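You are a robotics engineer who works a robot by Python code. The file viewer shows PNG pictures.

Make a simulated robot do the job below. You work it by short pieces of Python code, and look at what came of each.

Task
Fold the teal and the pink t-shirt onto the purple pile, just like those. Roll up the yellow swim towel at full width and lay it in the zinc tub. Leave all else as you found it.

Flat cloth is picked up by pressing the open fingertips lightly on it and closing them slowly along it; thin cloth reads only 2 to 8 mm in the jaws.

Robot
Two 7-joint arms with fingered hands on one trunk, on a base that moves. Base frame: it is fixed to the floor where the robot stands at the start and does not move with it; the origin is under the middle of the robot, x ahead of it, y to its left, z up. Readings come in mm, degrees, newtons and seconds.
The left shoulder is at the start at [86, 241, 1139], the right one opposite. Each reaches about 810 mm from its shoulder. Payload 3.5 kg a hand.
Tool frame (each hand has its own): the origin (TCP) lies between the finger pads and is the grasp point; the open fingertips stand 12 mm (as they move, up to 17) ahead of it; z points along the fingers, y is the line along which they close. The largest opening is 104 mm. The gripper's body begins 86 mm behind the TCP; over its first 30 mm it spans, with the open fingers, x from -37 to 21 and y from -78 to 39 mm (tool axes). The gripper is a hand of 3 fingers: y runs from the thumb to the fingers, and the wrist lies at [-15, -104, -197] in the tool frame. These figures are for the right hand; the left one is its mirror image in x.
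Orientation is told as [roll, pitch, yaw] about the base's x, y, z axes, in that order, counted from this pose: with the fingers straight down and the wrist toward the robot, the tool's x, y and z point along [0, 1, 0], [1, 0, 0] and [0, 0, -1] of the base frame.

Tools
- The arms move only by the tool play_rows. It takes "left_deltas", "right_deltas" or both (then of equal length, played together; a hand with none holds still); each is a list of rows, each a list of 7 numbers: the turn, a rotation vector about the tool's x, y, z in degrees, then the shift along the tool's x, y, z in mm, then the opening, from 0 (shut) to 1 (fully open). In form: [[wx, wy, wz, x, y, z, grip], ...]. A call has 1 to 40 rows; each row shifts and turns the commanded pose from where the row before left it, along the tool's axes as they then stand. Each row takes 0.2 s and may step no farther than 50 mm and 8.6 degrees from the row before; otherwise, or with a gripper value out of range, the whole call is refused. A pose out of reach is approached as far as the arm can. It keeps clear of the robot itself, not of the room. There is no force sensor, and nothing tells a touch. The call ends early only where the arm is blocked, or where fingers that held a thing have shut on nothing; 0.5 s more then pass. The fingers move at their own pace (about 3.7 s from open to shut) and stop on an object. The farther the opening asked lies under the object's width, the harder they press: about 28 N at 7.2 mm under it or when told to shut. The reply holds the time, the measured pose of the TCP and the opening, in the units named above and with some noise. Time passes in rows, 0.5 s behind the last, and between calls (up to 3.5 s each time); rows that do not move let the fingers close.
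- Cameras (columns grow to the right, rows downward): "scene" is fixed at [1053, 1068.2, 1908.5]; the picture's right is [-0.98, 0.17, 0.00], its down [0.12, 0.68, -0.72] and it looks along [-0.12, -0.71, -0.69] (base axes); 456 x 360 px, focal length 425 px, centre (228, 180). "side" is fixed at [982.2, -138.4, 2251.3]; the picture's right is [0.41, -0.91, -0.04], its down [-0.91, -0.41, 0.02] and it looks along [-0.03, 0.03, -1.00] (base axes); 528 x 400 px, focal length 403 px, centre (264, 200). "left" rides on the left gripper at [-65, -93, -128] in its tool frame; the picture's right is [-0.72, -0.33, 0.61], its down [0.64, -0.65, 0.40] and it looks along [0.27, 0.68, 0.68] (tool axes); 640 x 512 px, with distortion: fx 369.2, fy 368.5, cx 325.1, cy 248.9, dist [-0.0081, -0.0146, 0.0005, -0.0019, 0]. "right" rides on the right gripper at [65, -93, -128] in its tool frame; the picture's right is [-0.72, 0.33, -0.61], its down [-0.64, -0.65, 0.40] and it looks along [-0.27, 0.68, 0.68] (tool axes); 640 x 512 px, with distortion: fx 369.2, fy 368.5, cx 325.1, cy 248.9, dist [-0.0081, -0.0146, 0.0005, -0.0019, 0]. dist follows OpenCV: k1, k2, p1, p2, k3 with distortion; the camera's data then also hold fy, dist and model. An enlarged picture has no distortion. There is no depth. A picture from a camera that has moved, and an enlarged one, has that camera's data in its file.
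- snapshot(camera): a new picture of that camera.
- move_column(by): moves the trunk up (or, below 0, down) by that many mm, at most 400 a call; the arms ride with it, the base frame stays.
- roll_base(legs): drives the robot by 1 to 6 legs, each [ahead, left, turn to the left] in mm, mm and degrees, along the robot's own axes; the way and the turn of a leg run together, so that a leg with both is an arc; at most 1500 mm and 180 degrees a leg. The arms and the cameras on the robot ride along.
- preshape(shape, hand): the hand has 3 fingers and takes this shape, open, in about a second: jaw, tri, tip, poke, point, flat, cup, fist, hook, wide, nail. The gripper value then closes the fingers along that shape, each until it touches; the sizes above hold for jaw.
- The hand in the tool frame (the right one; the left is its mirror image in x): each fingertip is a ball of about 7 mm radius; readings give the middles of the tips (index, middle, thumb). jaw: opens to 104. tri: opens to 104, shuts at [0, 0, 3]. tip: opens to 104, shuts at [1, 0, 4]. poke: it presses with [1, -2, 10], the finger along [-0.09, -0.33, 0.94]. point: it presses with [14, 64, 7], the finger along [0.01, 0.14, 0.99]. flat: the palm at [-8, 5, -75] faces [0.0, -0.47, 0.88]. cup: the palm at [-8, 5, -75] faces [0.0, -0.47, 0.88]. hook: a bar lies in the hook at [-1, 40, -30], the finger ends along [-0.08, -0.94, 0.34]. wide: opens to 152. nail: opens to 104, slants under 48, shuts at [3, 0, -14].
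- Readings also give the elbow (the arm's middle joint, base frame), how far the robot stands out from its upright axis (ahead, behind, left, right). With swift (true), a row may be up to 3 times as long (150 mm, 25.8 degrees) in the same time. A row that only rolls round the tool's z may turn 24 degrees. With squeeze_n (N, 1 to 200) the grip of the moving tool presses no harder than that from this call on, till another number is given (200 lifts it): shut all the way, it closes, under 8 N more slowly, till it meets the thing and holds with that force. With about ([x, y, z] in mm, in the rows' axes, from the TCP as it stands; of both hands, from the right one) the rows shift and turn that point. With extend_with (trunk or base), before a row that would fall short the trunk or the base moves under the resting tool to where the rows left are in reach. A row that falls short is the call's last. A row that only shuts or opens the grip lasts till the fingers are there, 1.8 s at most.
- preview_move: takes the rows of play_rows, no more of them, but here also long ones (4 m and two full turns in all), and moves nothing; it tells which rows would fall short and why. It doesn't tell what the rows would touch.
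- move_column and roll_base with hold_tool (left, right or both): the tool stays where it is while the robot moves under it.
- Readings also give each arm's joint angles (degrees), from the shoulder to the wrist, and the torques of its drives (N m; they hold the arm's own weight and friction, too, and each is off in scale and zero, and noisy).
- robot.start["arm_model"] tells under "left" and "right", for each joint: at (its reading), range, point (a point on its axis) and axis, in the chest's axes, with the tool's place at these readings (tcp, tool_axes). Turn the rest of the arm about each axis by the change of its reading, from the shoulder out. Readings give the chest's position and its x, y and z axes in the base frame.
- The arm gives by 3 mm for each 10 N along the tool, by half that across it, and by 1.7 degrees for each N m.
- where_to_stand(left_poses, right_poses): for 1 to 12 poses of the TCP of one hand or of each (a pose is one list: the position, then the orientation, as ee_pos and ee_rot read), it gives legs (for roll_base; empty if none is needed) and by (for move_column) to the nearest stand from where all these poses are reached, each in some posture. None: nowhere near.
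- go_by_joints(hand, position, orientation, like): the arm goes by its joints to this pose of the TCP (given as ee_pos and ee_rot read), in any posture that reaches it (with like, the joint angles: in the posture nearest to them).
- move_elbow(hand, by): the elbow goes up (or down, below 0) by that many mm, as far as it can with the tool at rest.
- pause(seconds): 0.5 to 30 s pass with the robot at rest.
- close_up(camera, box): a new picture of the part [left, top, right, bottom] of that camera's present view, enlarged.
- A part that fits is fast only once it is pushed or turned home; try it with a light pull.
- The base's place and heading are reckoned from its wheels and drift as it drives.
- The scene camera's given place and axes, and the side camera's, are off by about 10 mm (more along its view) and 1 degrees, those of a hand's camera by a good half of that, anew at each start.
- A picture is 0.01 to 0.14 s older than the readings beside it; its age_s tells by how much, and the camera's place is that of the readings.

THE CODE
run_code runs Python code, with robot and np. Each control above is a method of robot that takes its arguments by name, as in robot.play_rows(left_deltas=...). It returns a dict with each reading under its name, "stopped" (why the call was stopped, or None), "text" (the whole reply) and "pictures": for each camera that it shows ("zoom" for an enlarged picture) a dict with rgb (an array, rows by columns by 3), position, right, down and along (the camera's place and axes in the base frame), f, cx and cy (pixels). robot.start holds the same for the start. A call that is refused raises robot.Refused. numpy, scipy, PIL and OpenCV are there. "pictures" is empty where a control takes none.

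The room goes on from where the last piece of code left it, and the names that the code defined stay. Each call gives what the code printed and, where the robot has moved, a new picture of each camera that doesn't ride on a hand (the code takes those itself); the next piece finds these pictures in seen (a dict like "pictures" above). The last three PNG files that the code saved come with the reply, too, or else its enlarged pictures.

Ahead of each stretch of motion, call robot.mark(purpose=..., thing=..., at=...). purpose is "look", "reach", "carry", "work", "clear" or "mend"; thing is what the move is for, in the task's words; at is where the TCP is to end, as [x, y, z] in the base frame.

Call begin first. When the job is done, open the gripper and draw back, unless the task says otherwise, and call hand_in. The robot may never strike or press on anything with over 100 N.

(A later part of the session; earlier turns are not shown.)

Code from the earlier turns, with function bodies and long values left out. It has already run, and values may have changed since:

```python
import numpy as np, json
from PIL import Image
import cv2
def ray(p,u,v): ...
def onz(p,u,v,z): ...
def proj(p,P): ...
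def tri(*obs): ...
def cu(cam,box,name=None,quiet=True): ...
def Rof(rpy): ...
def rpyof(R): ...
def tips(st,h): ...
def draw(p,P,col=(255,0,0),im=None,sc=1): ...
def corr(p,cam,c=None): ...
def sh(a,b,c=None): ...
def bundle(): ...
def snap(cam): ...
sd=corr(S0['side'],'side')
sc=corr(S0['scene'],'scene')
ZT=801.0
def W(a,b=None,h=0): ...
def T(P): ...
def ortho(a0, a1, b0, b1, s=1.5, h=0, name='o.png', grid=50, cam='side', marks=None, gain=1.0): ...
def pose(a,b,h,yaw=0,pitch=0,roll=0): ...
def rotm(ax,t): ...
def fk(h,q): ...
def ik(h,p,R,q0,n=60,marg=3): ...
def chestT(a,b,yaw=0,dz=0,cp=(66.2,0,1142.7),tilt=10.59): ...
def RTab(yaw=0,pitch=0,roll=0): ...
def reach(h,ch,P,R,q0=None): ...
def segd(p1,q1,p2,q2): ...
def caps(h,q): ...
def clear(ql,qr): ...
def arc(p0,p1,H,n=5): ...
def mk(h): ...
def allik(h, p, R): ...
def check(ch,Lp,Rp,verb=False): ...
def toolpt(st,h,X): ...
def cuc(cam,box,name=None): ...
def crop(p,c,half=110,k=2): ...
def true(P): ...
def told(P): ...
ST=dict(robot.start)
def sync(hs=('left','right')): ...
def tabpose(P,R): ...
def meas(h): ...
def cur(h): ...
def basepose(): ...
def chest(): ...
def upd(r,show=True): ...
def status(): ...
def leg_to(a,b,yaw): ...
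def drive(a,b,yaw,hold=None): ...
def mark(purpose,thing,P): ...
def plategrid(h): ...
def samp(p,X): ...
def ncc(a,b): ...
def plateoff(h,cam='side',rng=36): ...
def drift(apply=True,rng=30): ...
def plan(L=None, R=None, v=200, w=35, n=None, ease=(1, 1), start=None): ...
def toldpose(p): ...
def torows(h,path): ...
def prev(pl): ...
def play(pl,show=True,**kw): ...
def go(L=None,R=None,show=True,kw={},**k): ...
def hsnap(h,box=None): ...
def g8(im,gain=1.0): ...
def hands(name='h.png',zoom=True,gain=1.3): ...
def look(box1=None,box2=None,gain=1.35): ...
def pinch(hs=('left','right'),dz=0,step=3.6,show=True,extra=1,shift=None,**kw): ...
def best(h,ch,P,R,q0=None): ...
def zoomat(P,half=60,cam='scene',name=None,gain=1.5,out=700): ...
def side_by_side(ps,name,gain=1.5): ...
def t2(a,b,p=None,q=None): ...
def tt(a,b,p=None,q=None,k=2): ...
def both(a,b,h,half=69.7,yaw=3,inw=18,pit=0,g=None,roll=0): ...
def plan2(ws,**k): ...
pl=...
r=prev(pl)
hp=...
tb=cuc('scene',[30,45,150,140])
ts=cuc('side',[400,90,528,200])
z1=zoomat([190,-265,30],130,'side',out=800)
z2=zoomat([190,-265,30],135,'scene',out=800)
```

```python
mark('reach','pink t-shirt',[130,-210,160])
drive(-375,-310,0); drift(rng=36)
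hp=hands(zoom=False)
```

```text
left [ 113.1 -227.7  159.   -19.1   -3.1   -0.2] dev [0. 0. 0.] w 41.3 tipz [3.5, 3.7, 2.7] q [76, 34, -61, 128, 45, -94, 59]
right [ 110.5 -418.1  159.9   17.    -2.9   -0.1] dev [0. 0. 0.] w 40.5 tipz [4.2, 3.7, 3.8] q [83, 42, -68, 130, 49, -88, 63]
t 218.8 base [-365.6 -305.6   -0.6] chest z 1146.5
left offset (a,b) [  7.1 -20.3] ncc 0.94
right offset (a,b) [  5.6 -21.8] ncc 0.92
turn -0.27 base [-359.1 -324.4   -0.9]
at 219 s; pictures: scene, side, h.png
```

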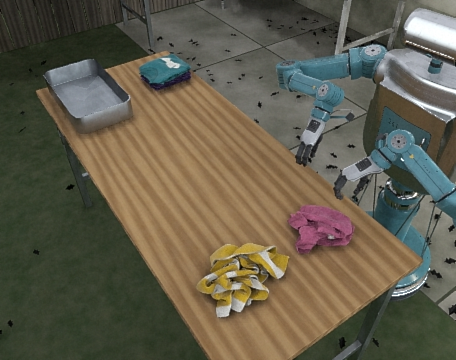

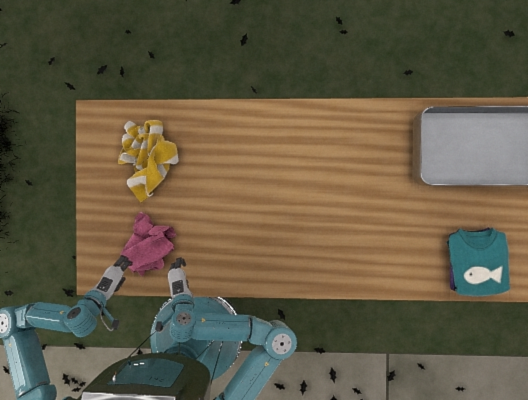

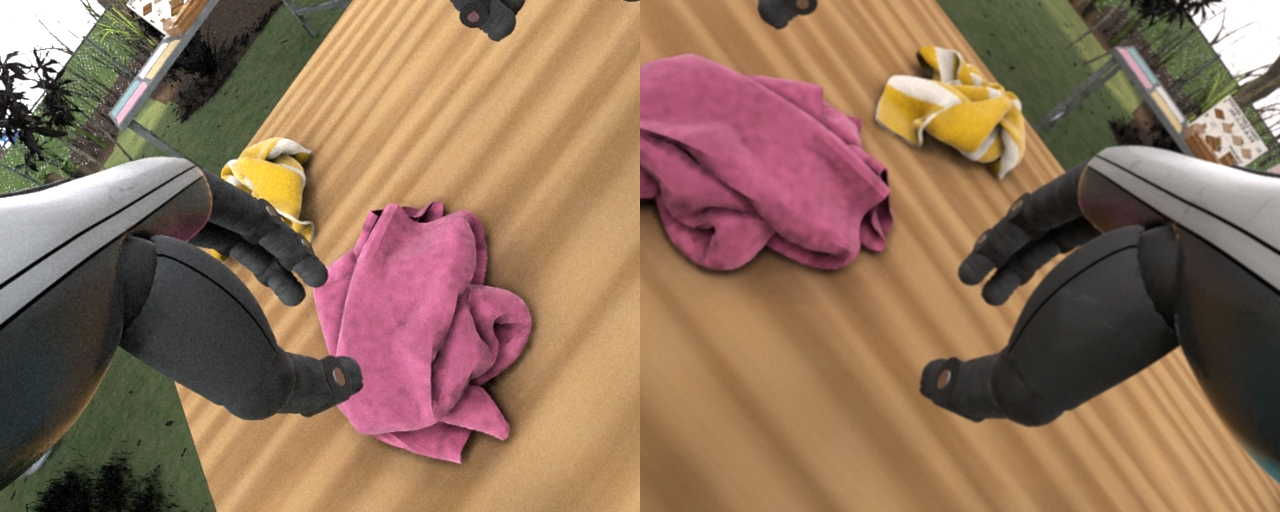

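```python
def enh(im,lo=None):
    lab=cv2.cvtColor(np.ascontiguousarray(im).astype(np.uint8),cv2.COLOR_RGB2LAB); lab[...,0]=cv2.createCLAHE(3.0,(4,4)).apply(lab[...,0]); return cv2.cvtColor(lab,cv2.COLOR_LAB2RGB)
za=hsnap('left',[290,180,560,480]); zb=hsnap('right',[0,40,280,280])
Image.fromarray(enh(za['rgb'])).resize((1280,1024),Image.BICUBIC).save('a1.png'); Image.fromarray(enh(zb['rgb'])).resize((1280,1024),Image.BICUBIC).save('a2.png')
z1=zoomat([190,-265,30],130,'side',out=800); z2=zoomat([190,-265,30],135,'scene',out=800); Image.fromarray(np.hstack([enh(z1['rgb']),enh(z2['rgb'])])).save('a3.png')
```

```text
at 219 s; pictures: a1.png, a2.png, a3.png
```

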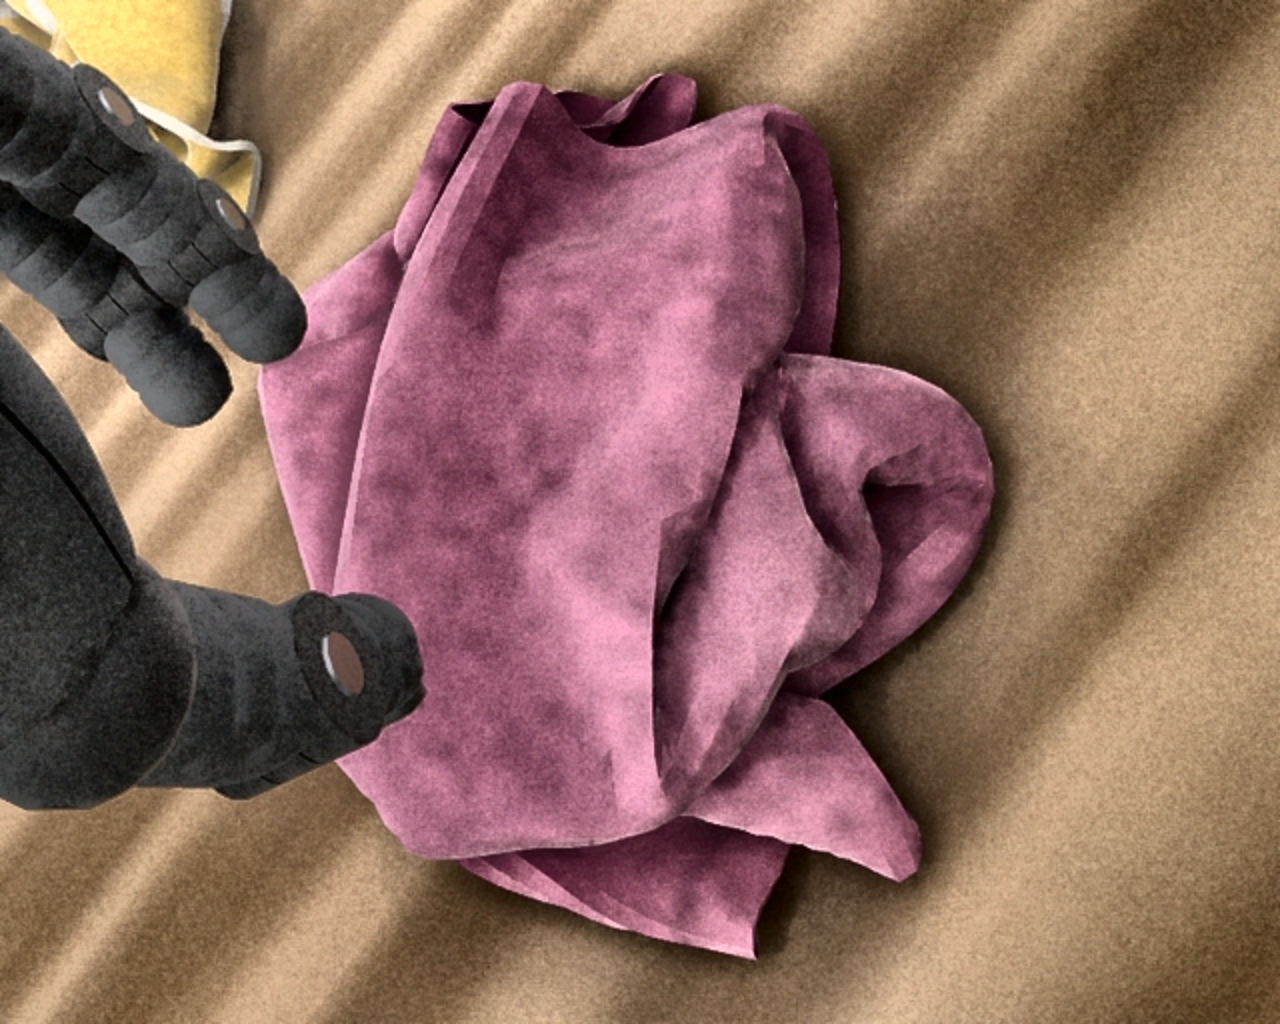

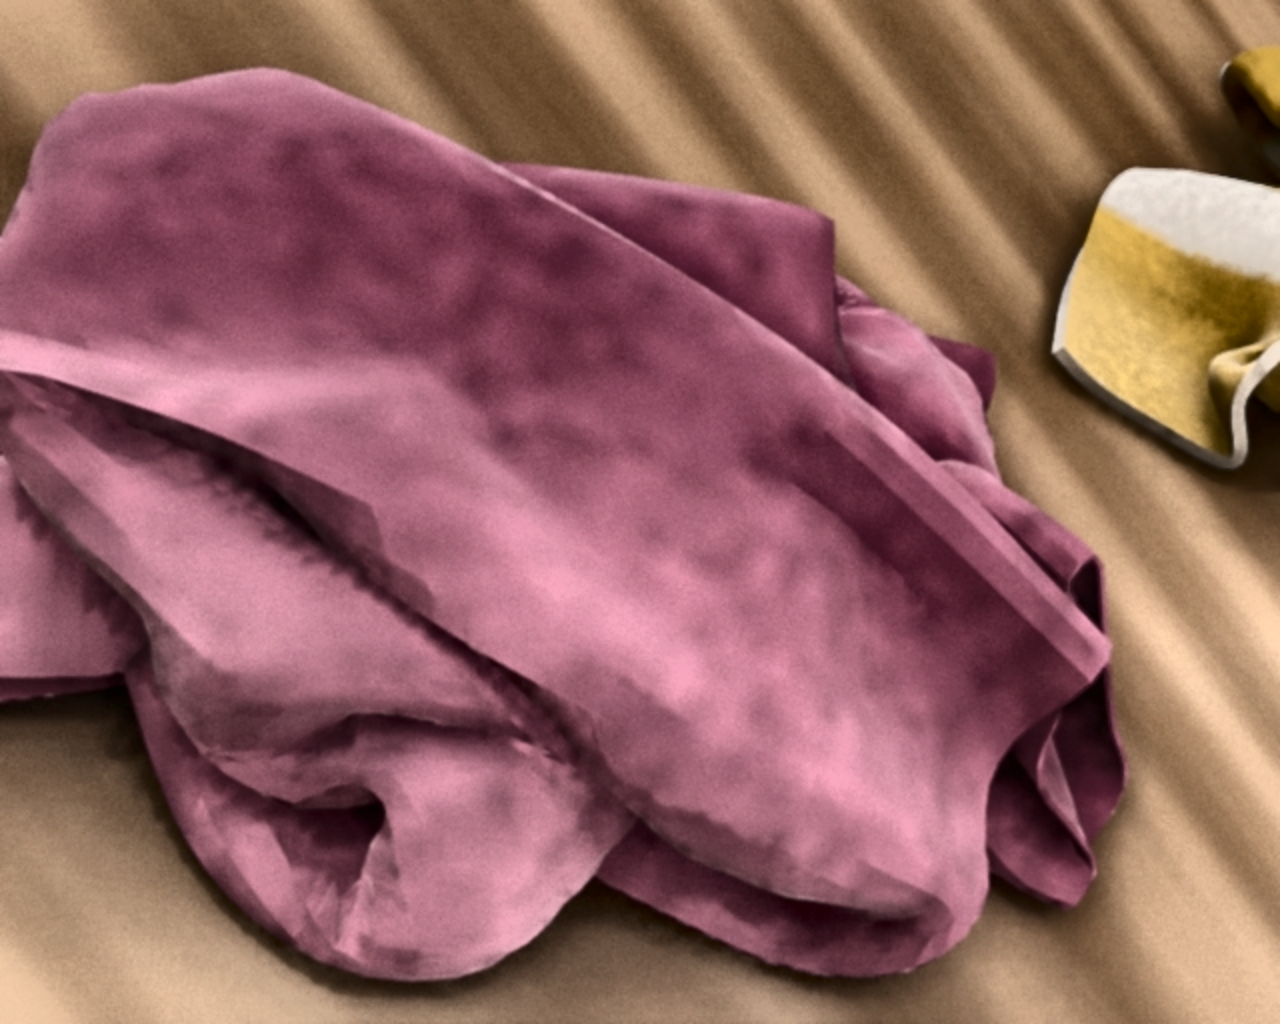

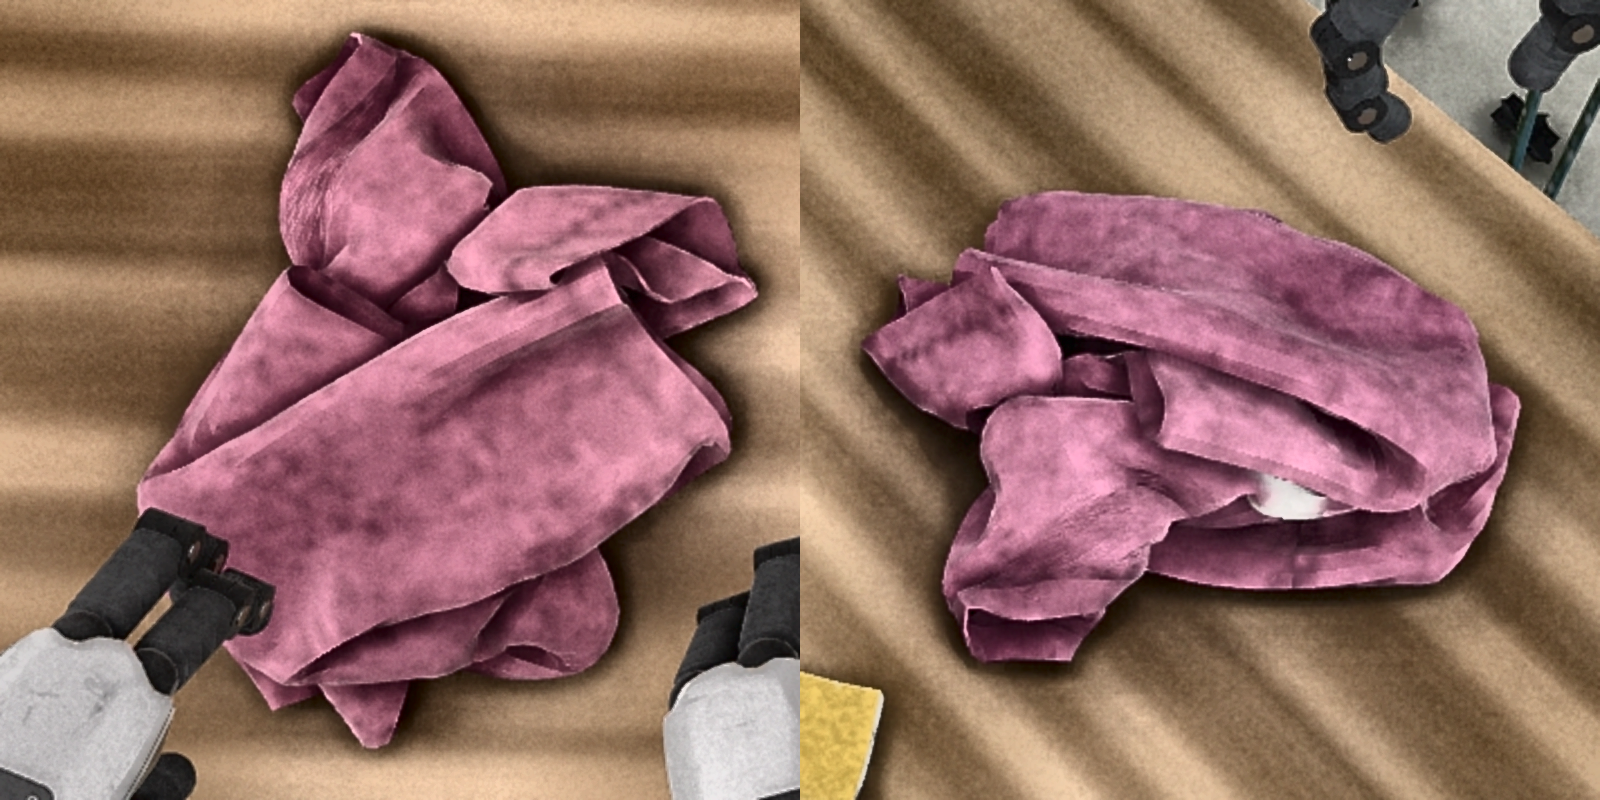

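```python
zc=hsnap('left',[385,385,520,490]); Image.fromarray(enh(zc['rgb'])).resize((1280,1024),Image.BICUBIC).save('a1.png')
print(T(tri((za,755/2,958/2),(z1,275,710))[0]),tri((za,755/2,958/2),(z1,275,710))[1]); print(T(tri((za,900/2,880/2),(z1,368,747))[0]))
_=ortho(40,180,-300,-140,s=5,h=5,name='a2.png',grid=20,gain=1.5)
```

```text
[  85.3 -216.6   11.9] [0.4, 0.4]
[  73.7 -246.8   11.1]
at 219 s; pictures: a1.png, a2.png
```

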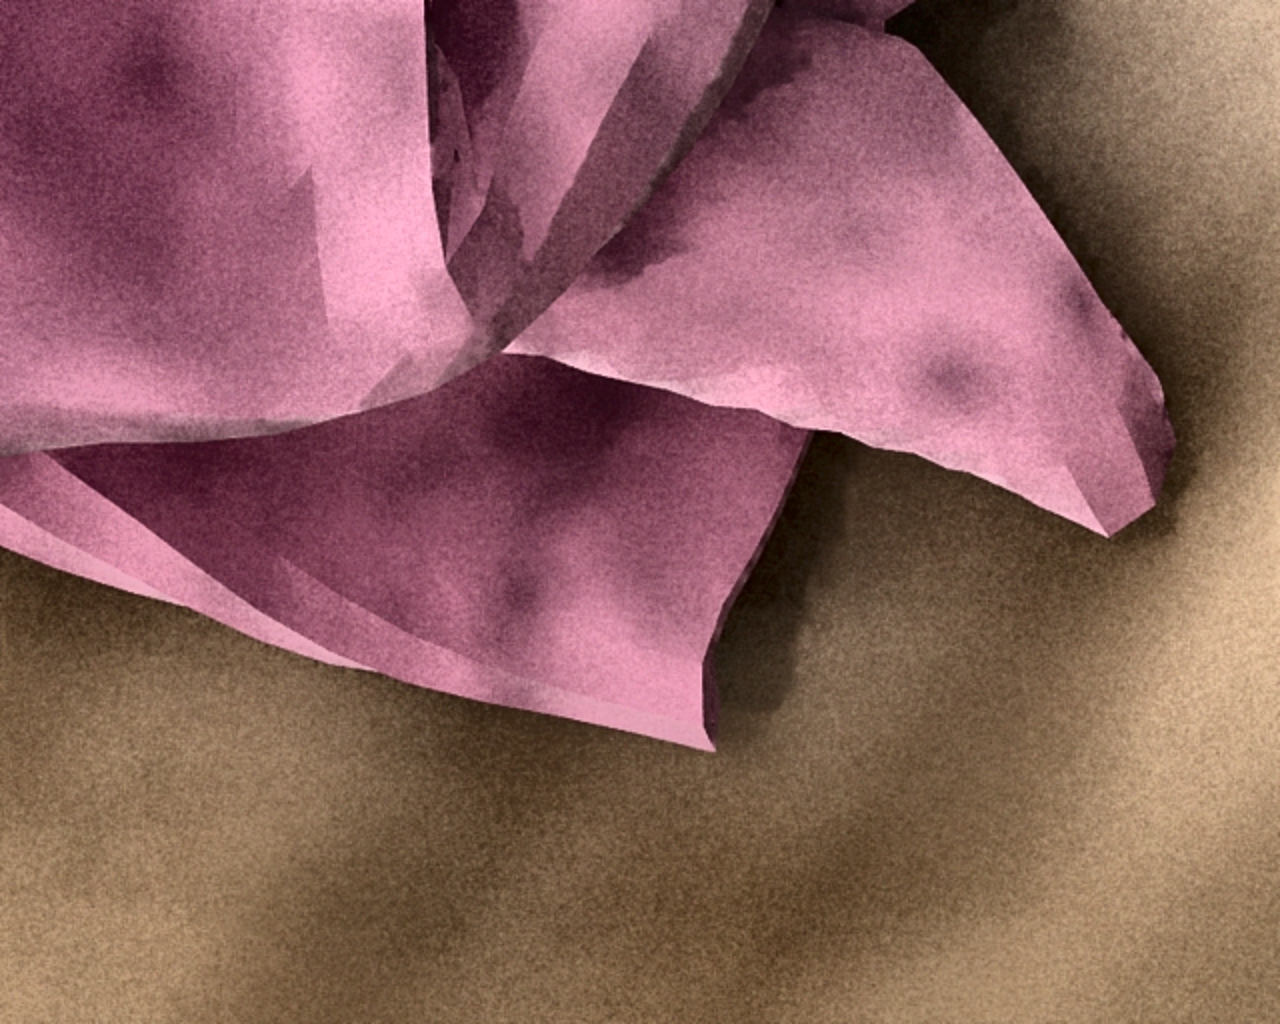

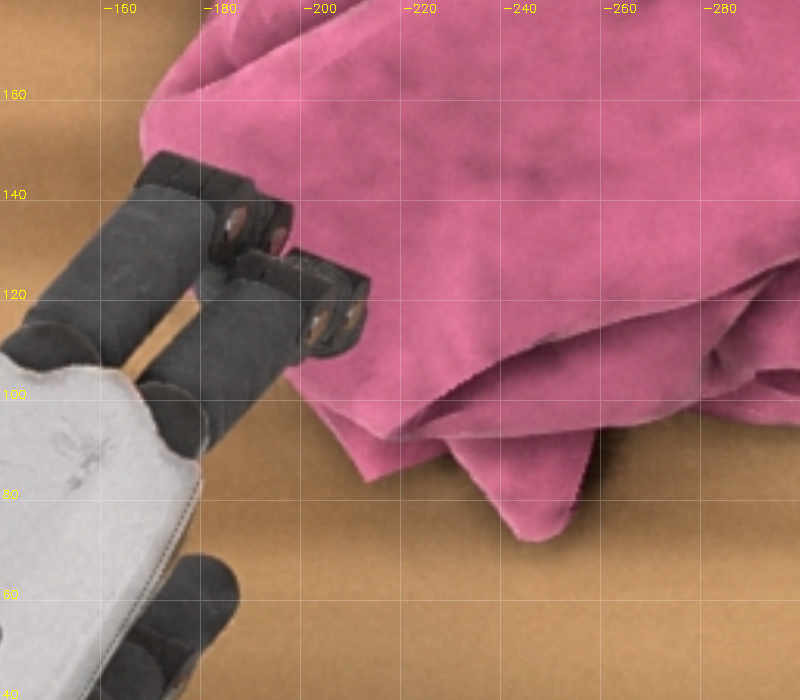

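```python
def t3(a,b,o=800):
    X,r_=tri((z1,*a),(z2,b[0]-o,b[1])); return T(X),r_
for nm,a,b in [('B',(290,268),(1160,445)),('B2',(402,330),(1145,352)),('fold',(160,465),(1415,500)),('A',(605,258),(962,255)),('cuff',(355,35),(970,608))]: print(nm,*t3(a,b))
print(T(tri((z1,290,268),(zb,833/2,219/2))[0]))
z3=zoomat([222,-228,45],45,'side'); z4=zoomat([222,-228,45],55,'scene'); Image.fromarray(np.hstack([enh(z3['rgb']),enh(z4['rgb'])])).save('a1.png')
```

```text
B [ 235.9 -241.1   63. ] [0.6, 0.6]
B2 [ 214.3 -274.8   61.3] [1.9, 1.9]
fold [ 168.9 -189.7   40. ] [0.3, 0.3]
A [ 237.8 -340.3   63.8] [2.2, 2.2]
cuff [ 306.8 -247.1   23.4] [0.4, 0.4]
[ 235.6 -241.9   67.4]
at 219 s; pictures: a1.png
```

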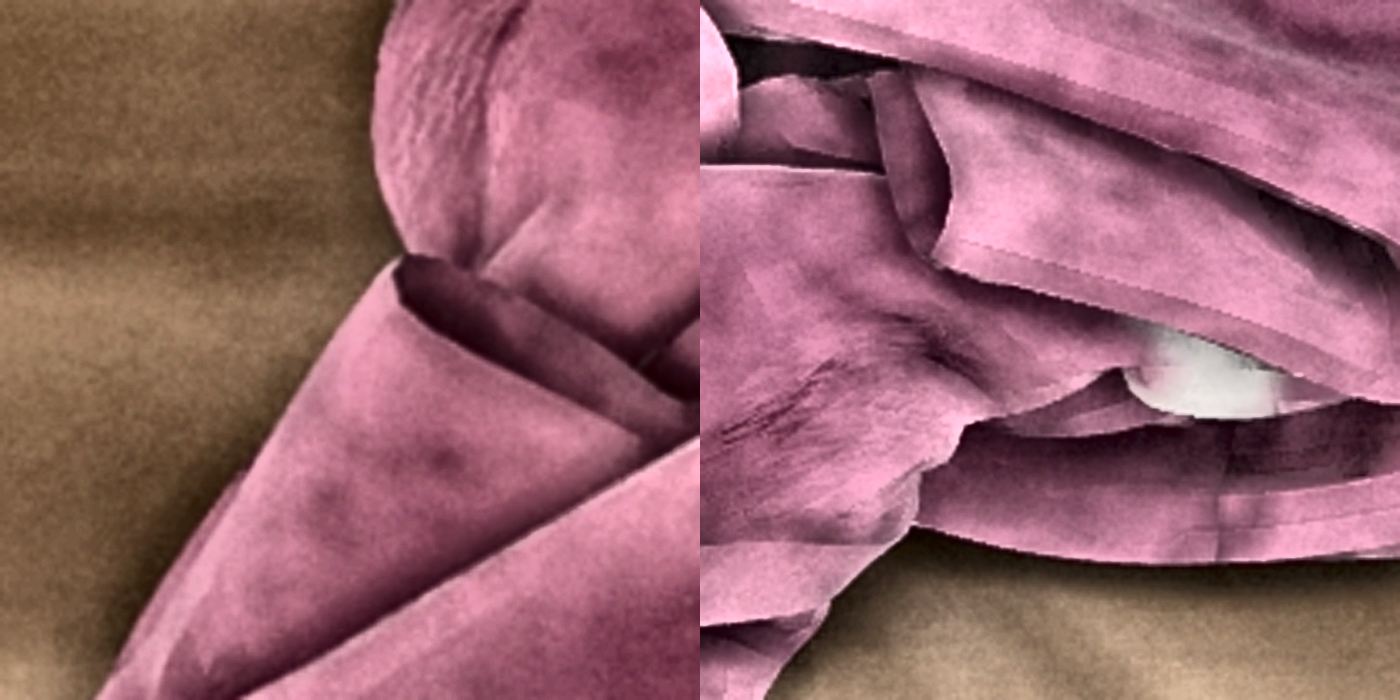

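```python
mark('reach','pink t-shirt',[223,-246,58])
pl=plan([[205,-243,120,-32,0,0,.35],[223,-246,85,-35,0,0,.35],[223,-246,58]],None,v=140)
r=prev(pl)
if 'every row' in r['text']:
    play(pl); hp=hands(); z4=zoomat([222,-245,55],70,'scene','a1.png')
```

```text
rows 8 every row is in reach
left fingertips at the last pose, as now bent (base frame): [[623.0, 269.0, 856.0], [627.0, 286.0, 856.0], [570.0, 284.0, 857.0]]
left [ 222.7 -247.7   58.8  -34.8   -0.1    0.1] dev [-0.3 -1.7  0.8] w 37.5 tipz [4.2, 4.1, 3.8] q [70, 30, -64, 95, 50, -66, 23]
right [ 116.1 -440.5  159.9   16.7   -3.     0. ] dev [-0.3 -1.3  0. ] w 40.5 tipz [4.2, 3.7, 3.8] q [83, 42, -68, 130, 49, -88, 63]
t 221.4 base [-359.2 -325.    -0.9] chest z 1146.6
at 221 s; pictures: scene, side, h.png, a1.png
```

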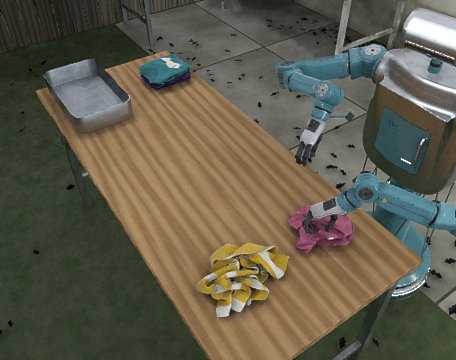

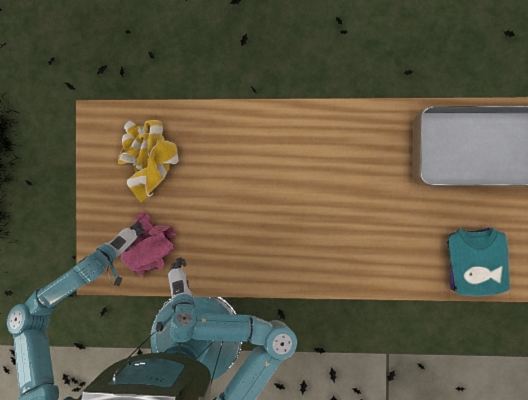

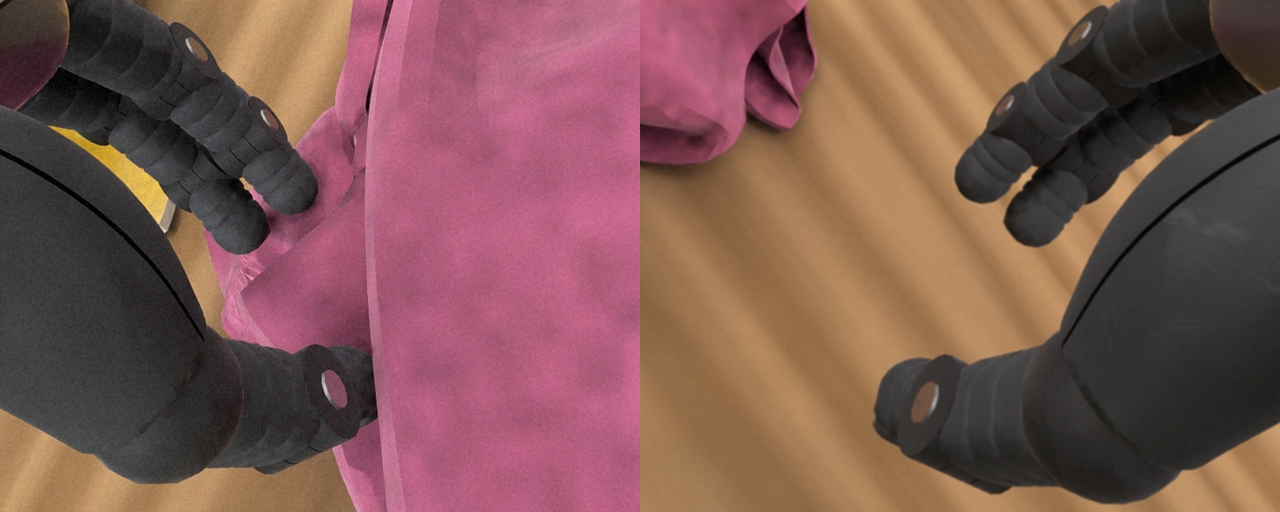

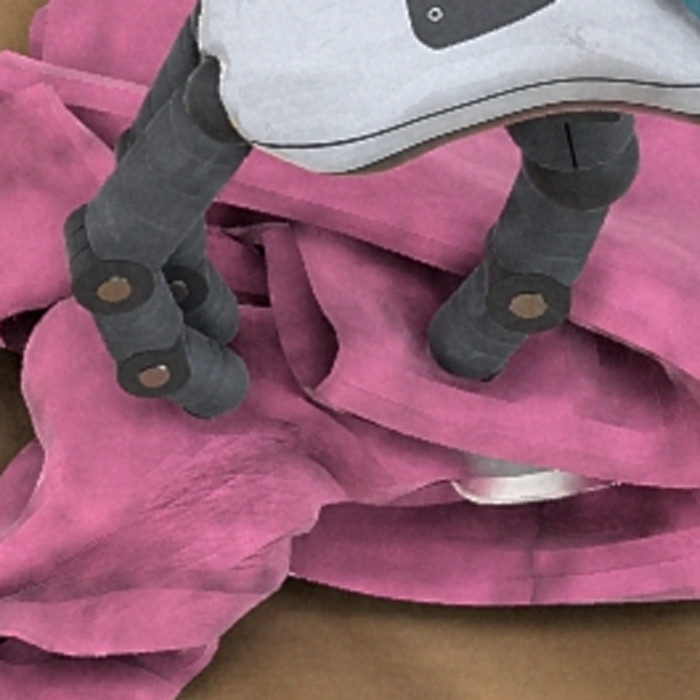

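```python
r=pinch(('left',),dz=-4,extra=0,squeeze_n=10,shift={'left':[-2,6,-1]}); print(ST['left_fingertips']); hp=hands(); z4=zoomat([222,-245,55],70,'scene','a1.png')
```

```text
left [ 221.2 -241.1   54.7  -34.8   -0.1    0.1] dev [ 0.2 -1.1  1.7] w 9.5 tipz [3.3, 1.7, 0.7] q [69, 32, -64, 95, 51, -66, 23]
right [ 116.1 -440.5  159.9   16.7   -3.     0. ] dev [-0.3 -1.3  0. ] w 40.5 tipz [4.2, 3.7, 3.8] q [83, 42, -68, 130, 49, -88, 63]
t 224.5 base [-359.2 -325.    -0.9] chest z 1146.5
[[-5.8, 9.8, 3.3], [11.4, 9.4, 1.7], [-1.4, -6.1, 0.7]]
at 225 s; pictures: scene, side, h.png, a1.png
```

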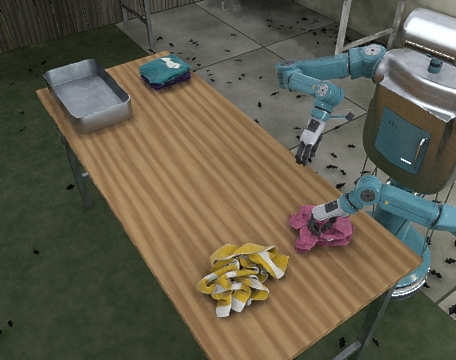

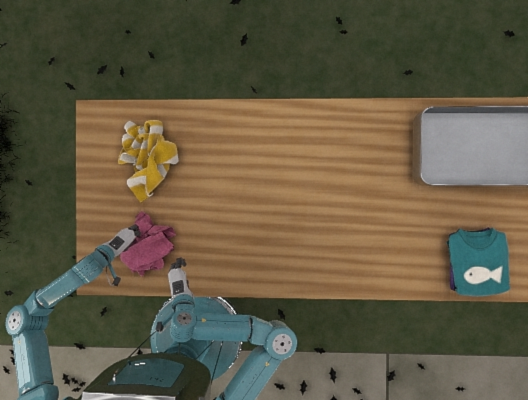

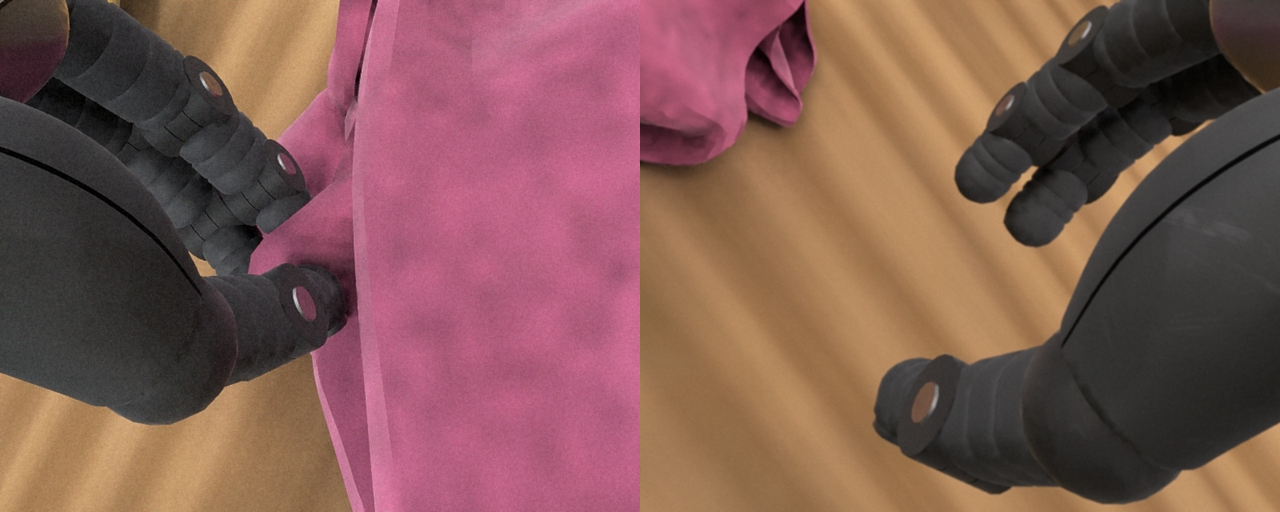

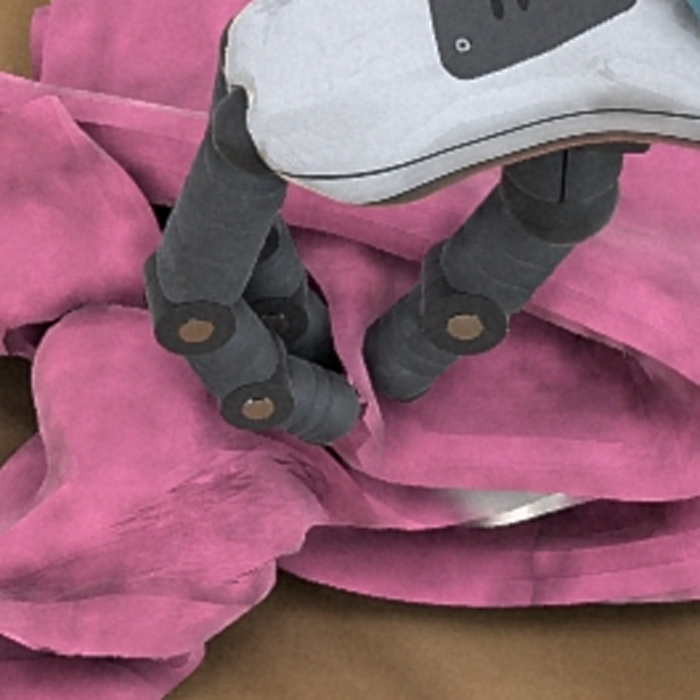

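```python
for P in [(200,-200,600),(200,-200,0),(250,-600,600),(250,-600,300),(250,-600,0)]: print(P,proj(sc,W(np.array(P,float))),proj(sd,W(np.array(P,float))))
mark('work','pink t-shirt',[225,-215,590])
pl=plan([[228,-232,130,-32,0],[225,-220,350,-22,-15],[225,-215,590,-15,-35]],None,v=190)
r=prev(pl)
if 'every row' in r['text']:
    play(pl); hp=hands(zoom=False); v=look([30,180,200,320],[260,40,456,270],1.3)
```

```text
(200, -200, 600) [[375.   83.1]] [[ 26.1 272.9]]
(200, -200, 0) [[332.2 246.8]] [[129.6 240.9]]
(250, -600, 600) [[251.1  25.7]] [[208.3 252.4]]
(250, -600, 300) [[248.6 115.5]] [[227.2 237.3]]
(250, -600, 0) [[246.7 181.8]] [[238.3 228.4]]
rows 17 every row is in reach
left fingertips at the last pose, as now bent (base frame): [[597.0, 303.0, 1395.0], [593.0, 320.0, 1396.0], [582.0, 306.0, 1387.0]]
left [ 225.4 -216.8  591.5  -15.   -35.3    0.3] dev [ 0.4 -1.8  1.5] w 7.3 tipz [3.3, 1.6, 1.5] q [122, 22, -45, 83, 52, -91, 34]
right [ 116.2 -440.3  159.9   16.7   -3.     0. ] dev [-0.2 -1.1  0. ] w 40.5 tipz [4.2, 3.7, 3.8] q [83, 42, -68, 130, 50, -88, 63]
t 228.6 base [-359.2 -325.    -0.9] chest z 1145.8
at 230 s; pictures: scene, side, h.png, a1.png, a2.png
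```

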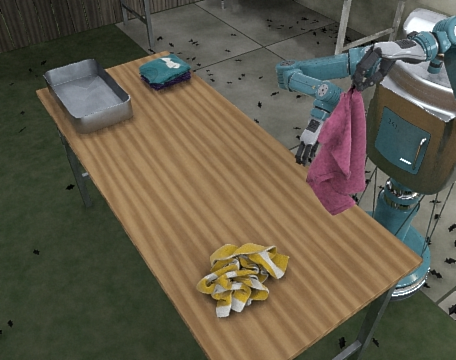

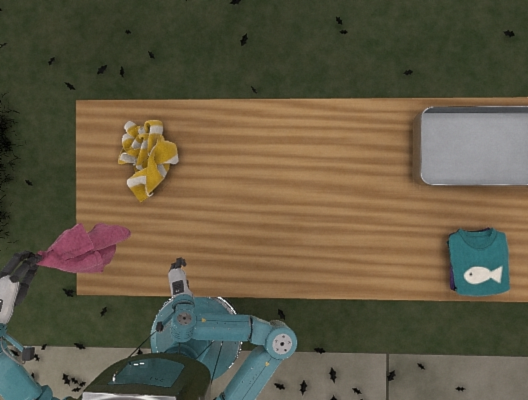

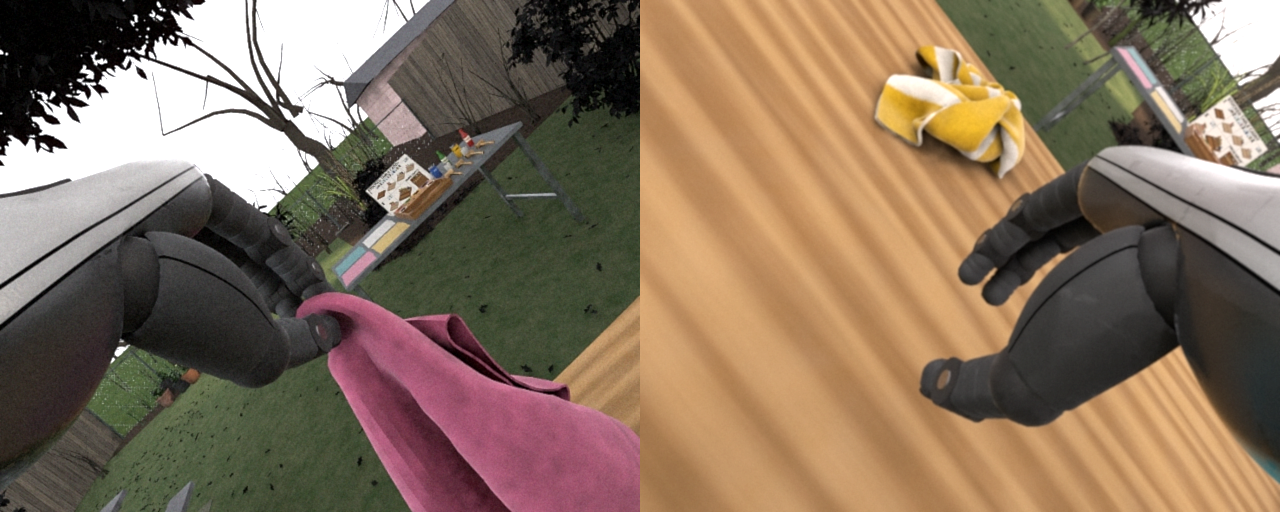

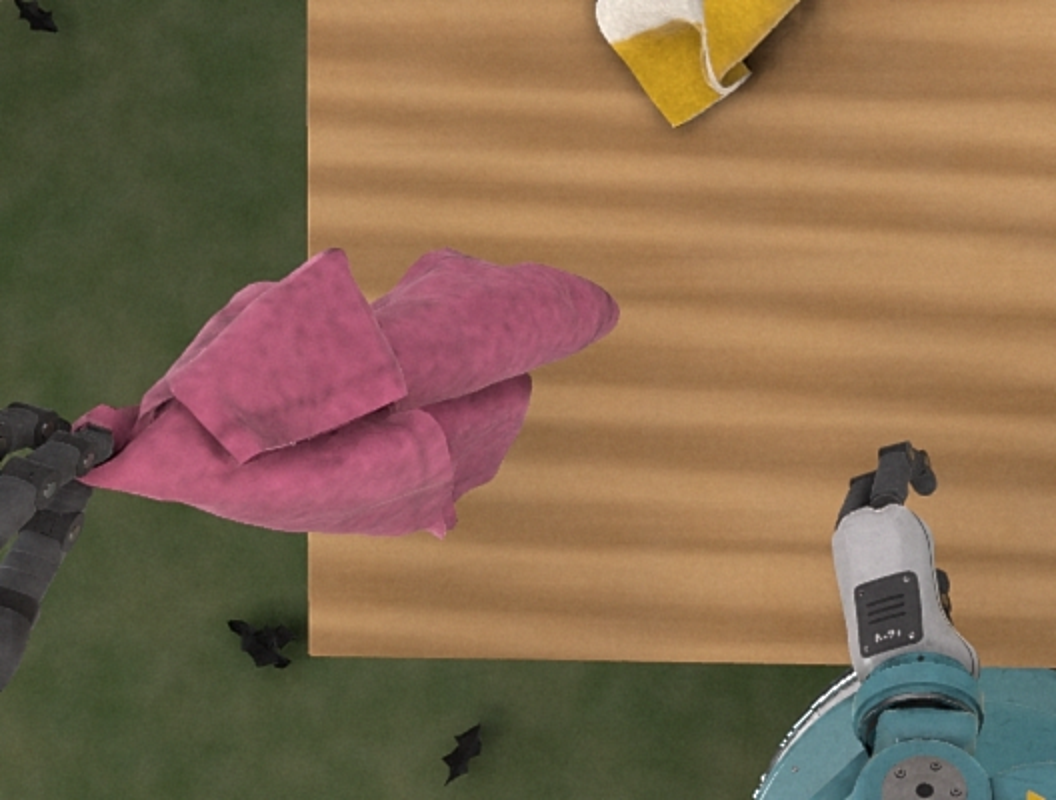

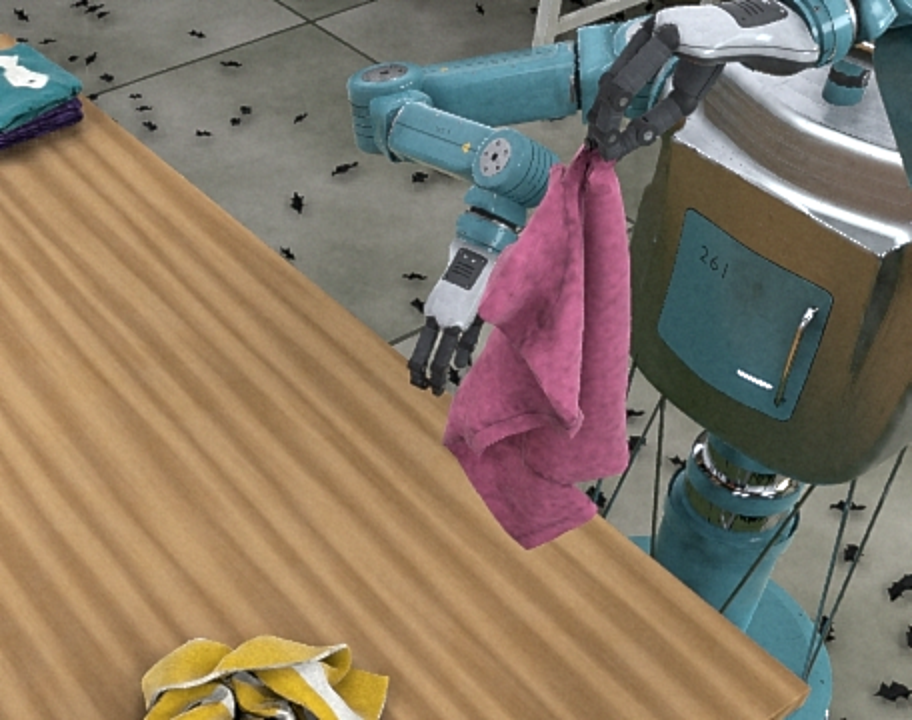

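```python
z1=zoomat([240,-230,350],150,'side',out=800); z2=zoomat([235,-230,430],170,'scene',out=800); z3=zoomat([235,-230,200],170,'scene',out=800)
Image.fromarray(np.hstack([enh(z1['rgb']),enh(z2['rgb'])])).save('a1.png'); Image.fromarray(enh(z3['rgb'])).save('a2.png')
za=hsnap('left',[290,250,640,512]); Image.fromarray(enh(za['rgb'])).resize((960,768),Image.BICUBIC).save('a3.png')
```

```text
at 230 s; pictures: a1.png, a2.png, a3.png
```

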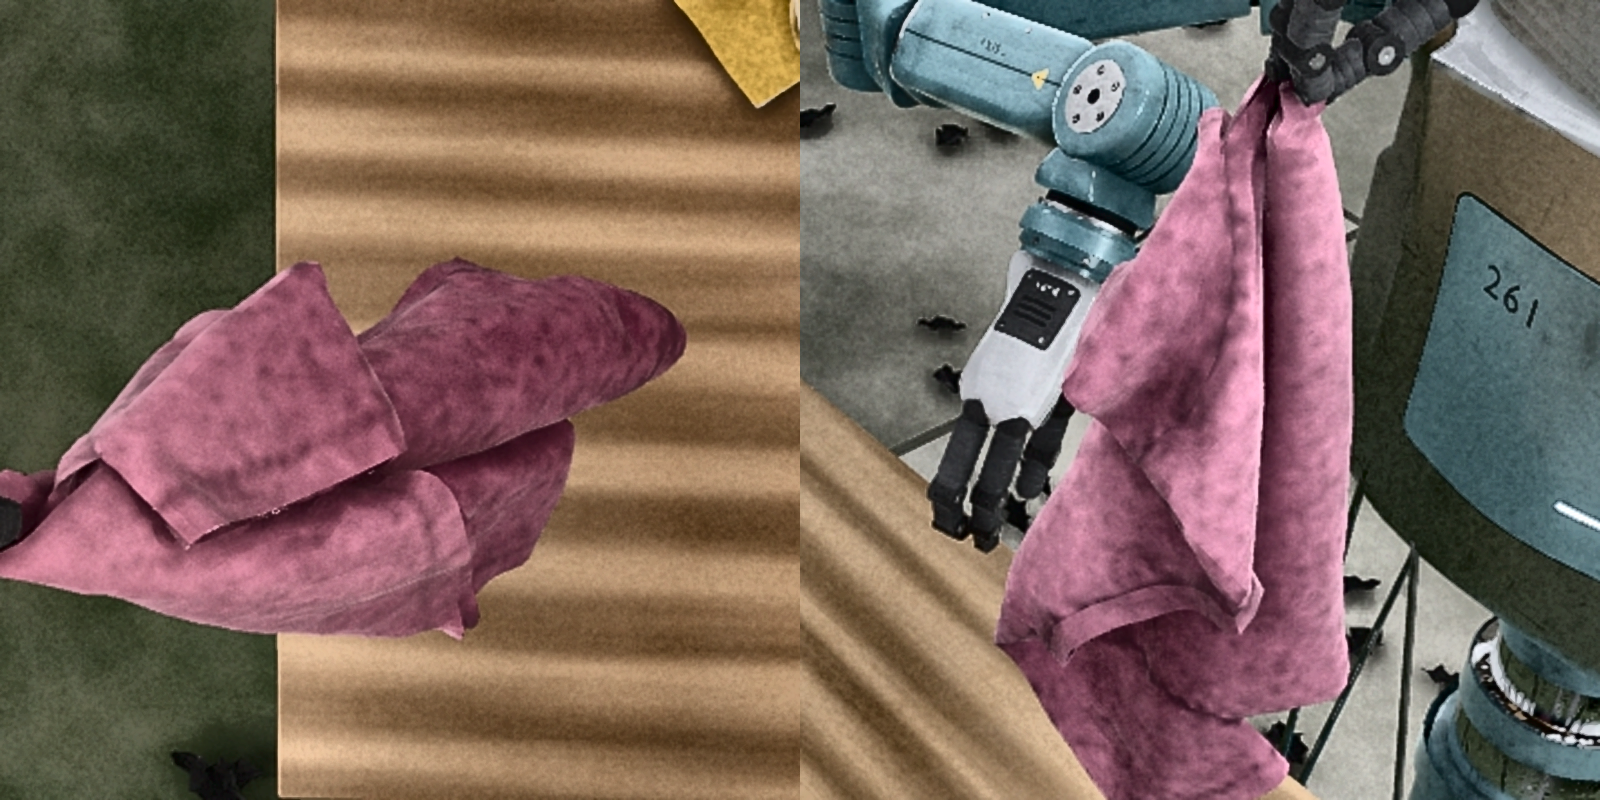

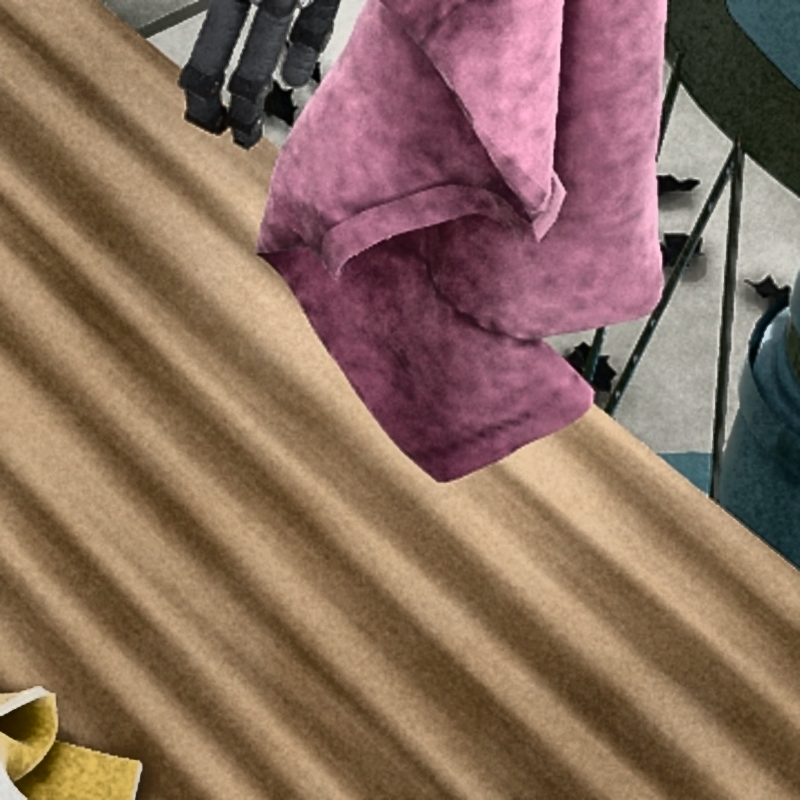

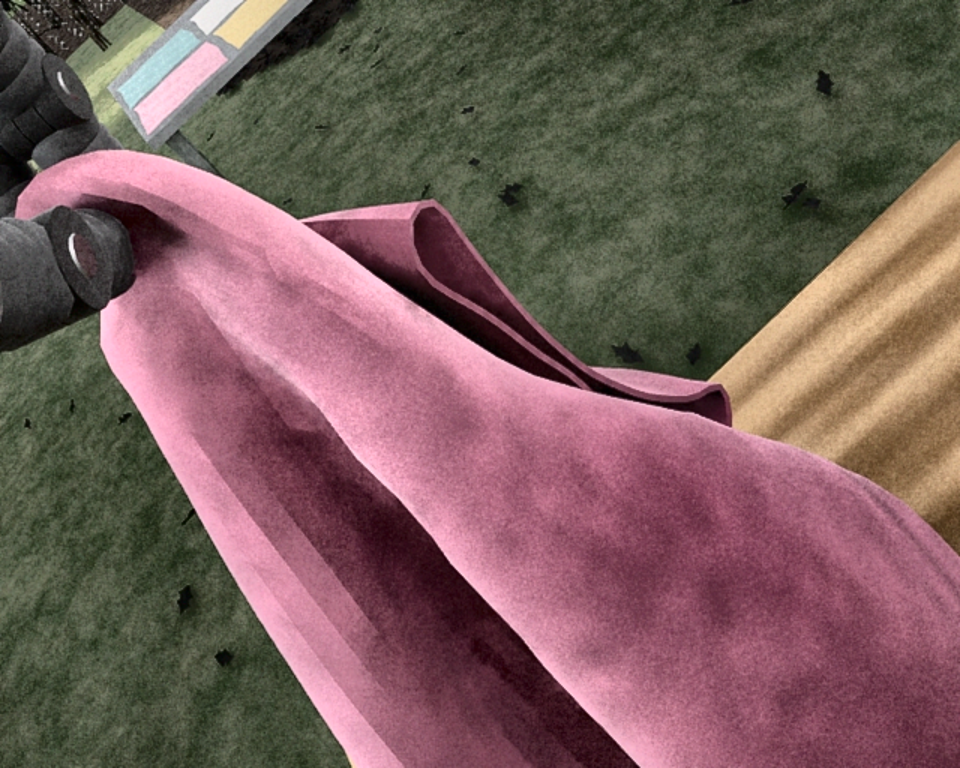

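```python
status()
```

```text
left [ 225.4 -216.8  591.5  -15.   -35.3    0.3] dev [ 0.4 -1.8  1.5] w 7.3 tipz [3.3, 1.6, 1.5] q [122, 22, -45, 83, 52, -91, 34]
right [ 116.2 -440.3  159.9   16.7   -3.     0. ] dev [-0.2 -1.1  0. ] w 40.5 tipz [4.2, 3.7, 3.8] q [83, 42, -68, 130, 50, -88, 63]
t 228.6 base [-359.2 -325.    -0.9] chest z 1145.8
at 230 s; pictures: none, as the robot has not moved
```

```python
ps=look([0,0,528,400],[0,0,456,360])
```

```text
(a0, a1, b0, b1, s=1.5, h=0, name='o.png', grid=50, cam='side', marks=None, gain=1.0)
at 230 s; pictures: a1.png, a2.png
```

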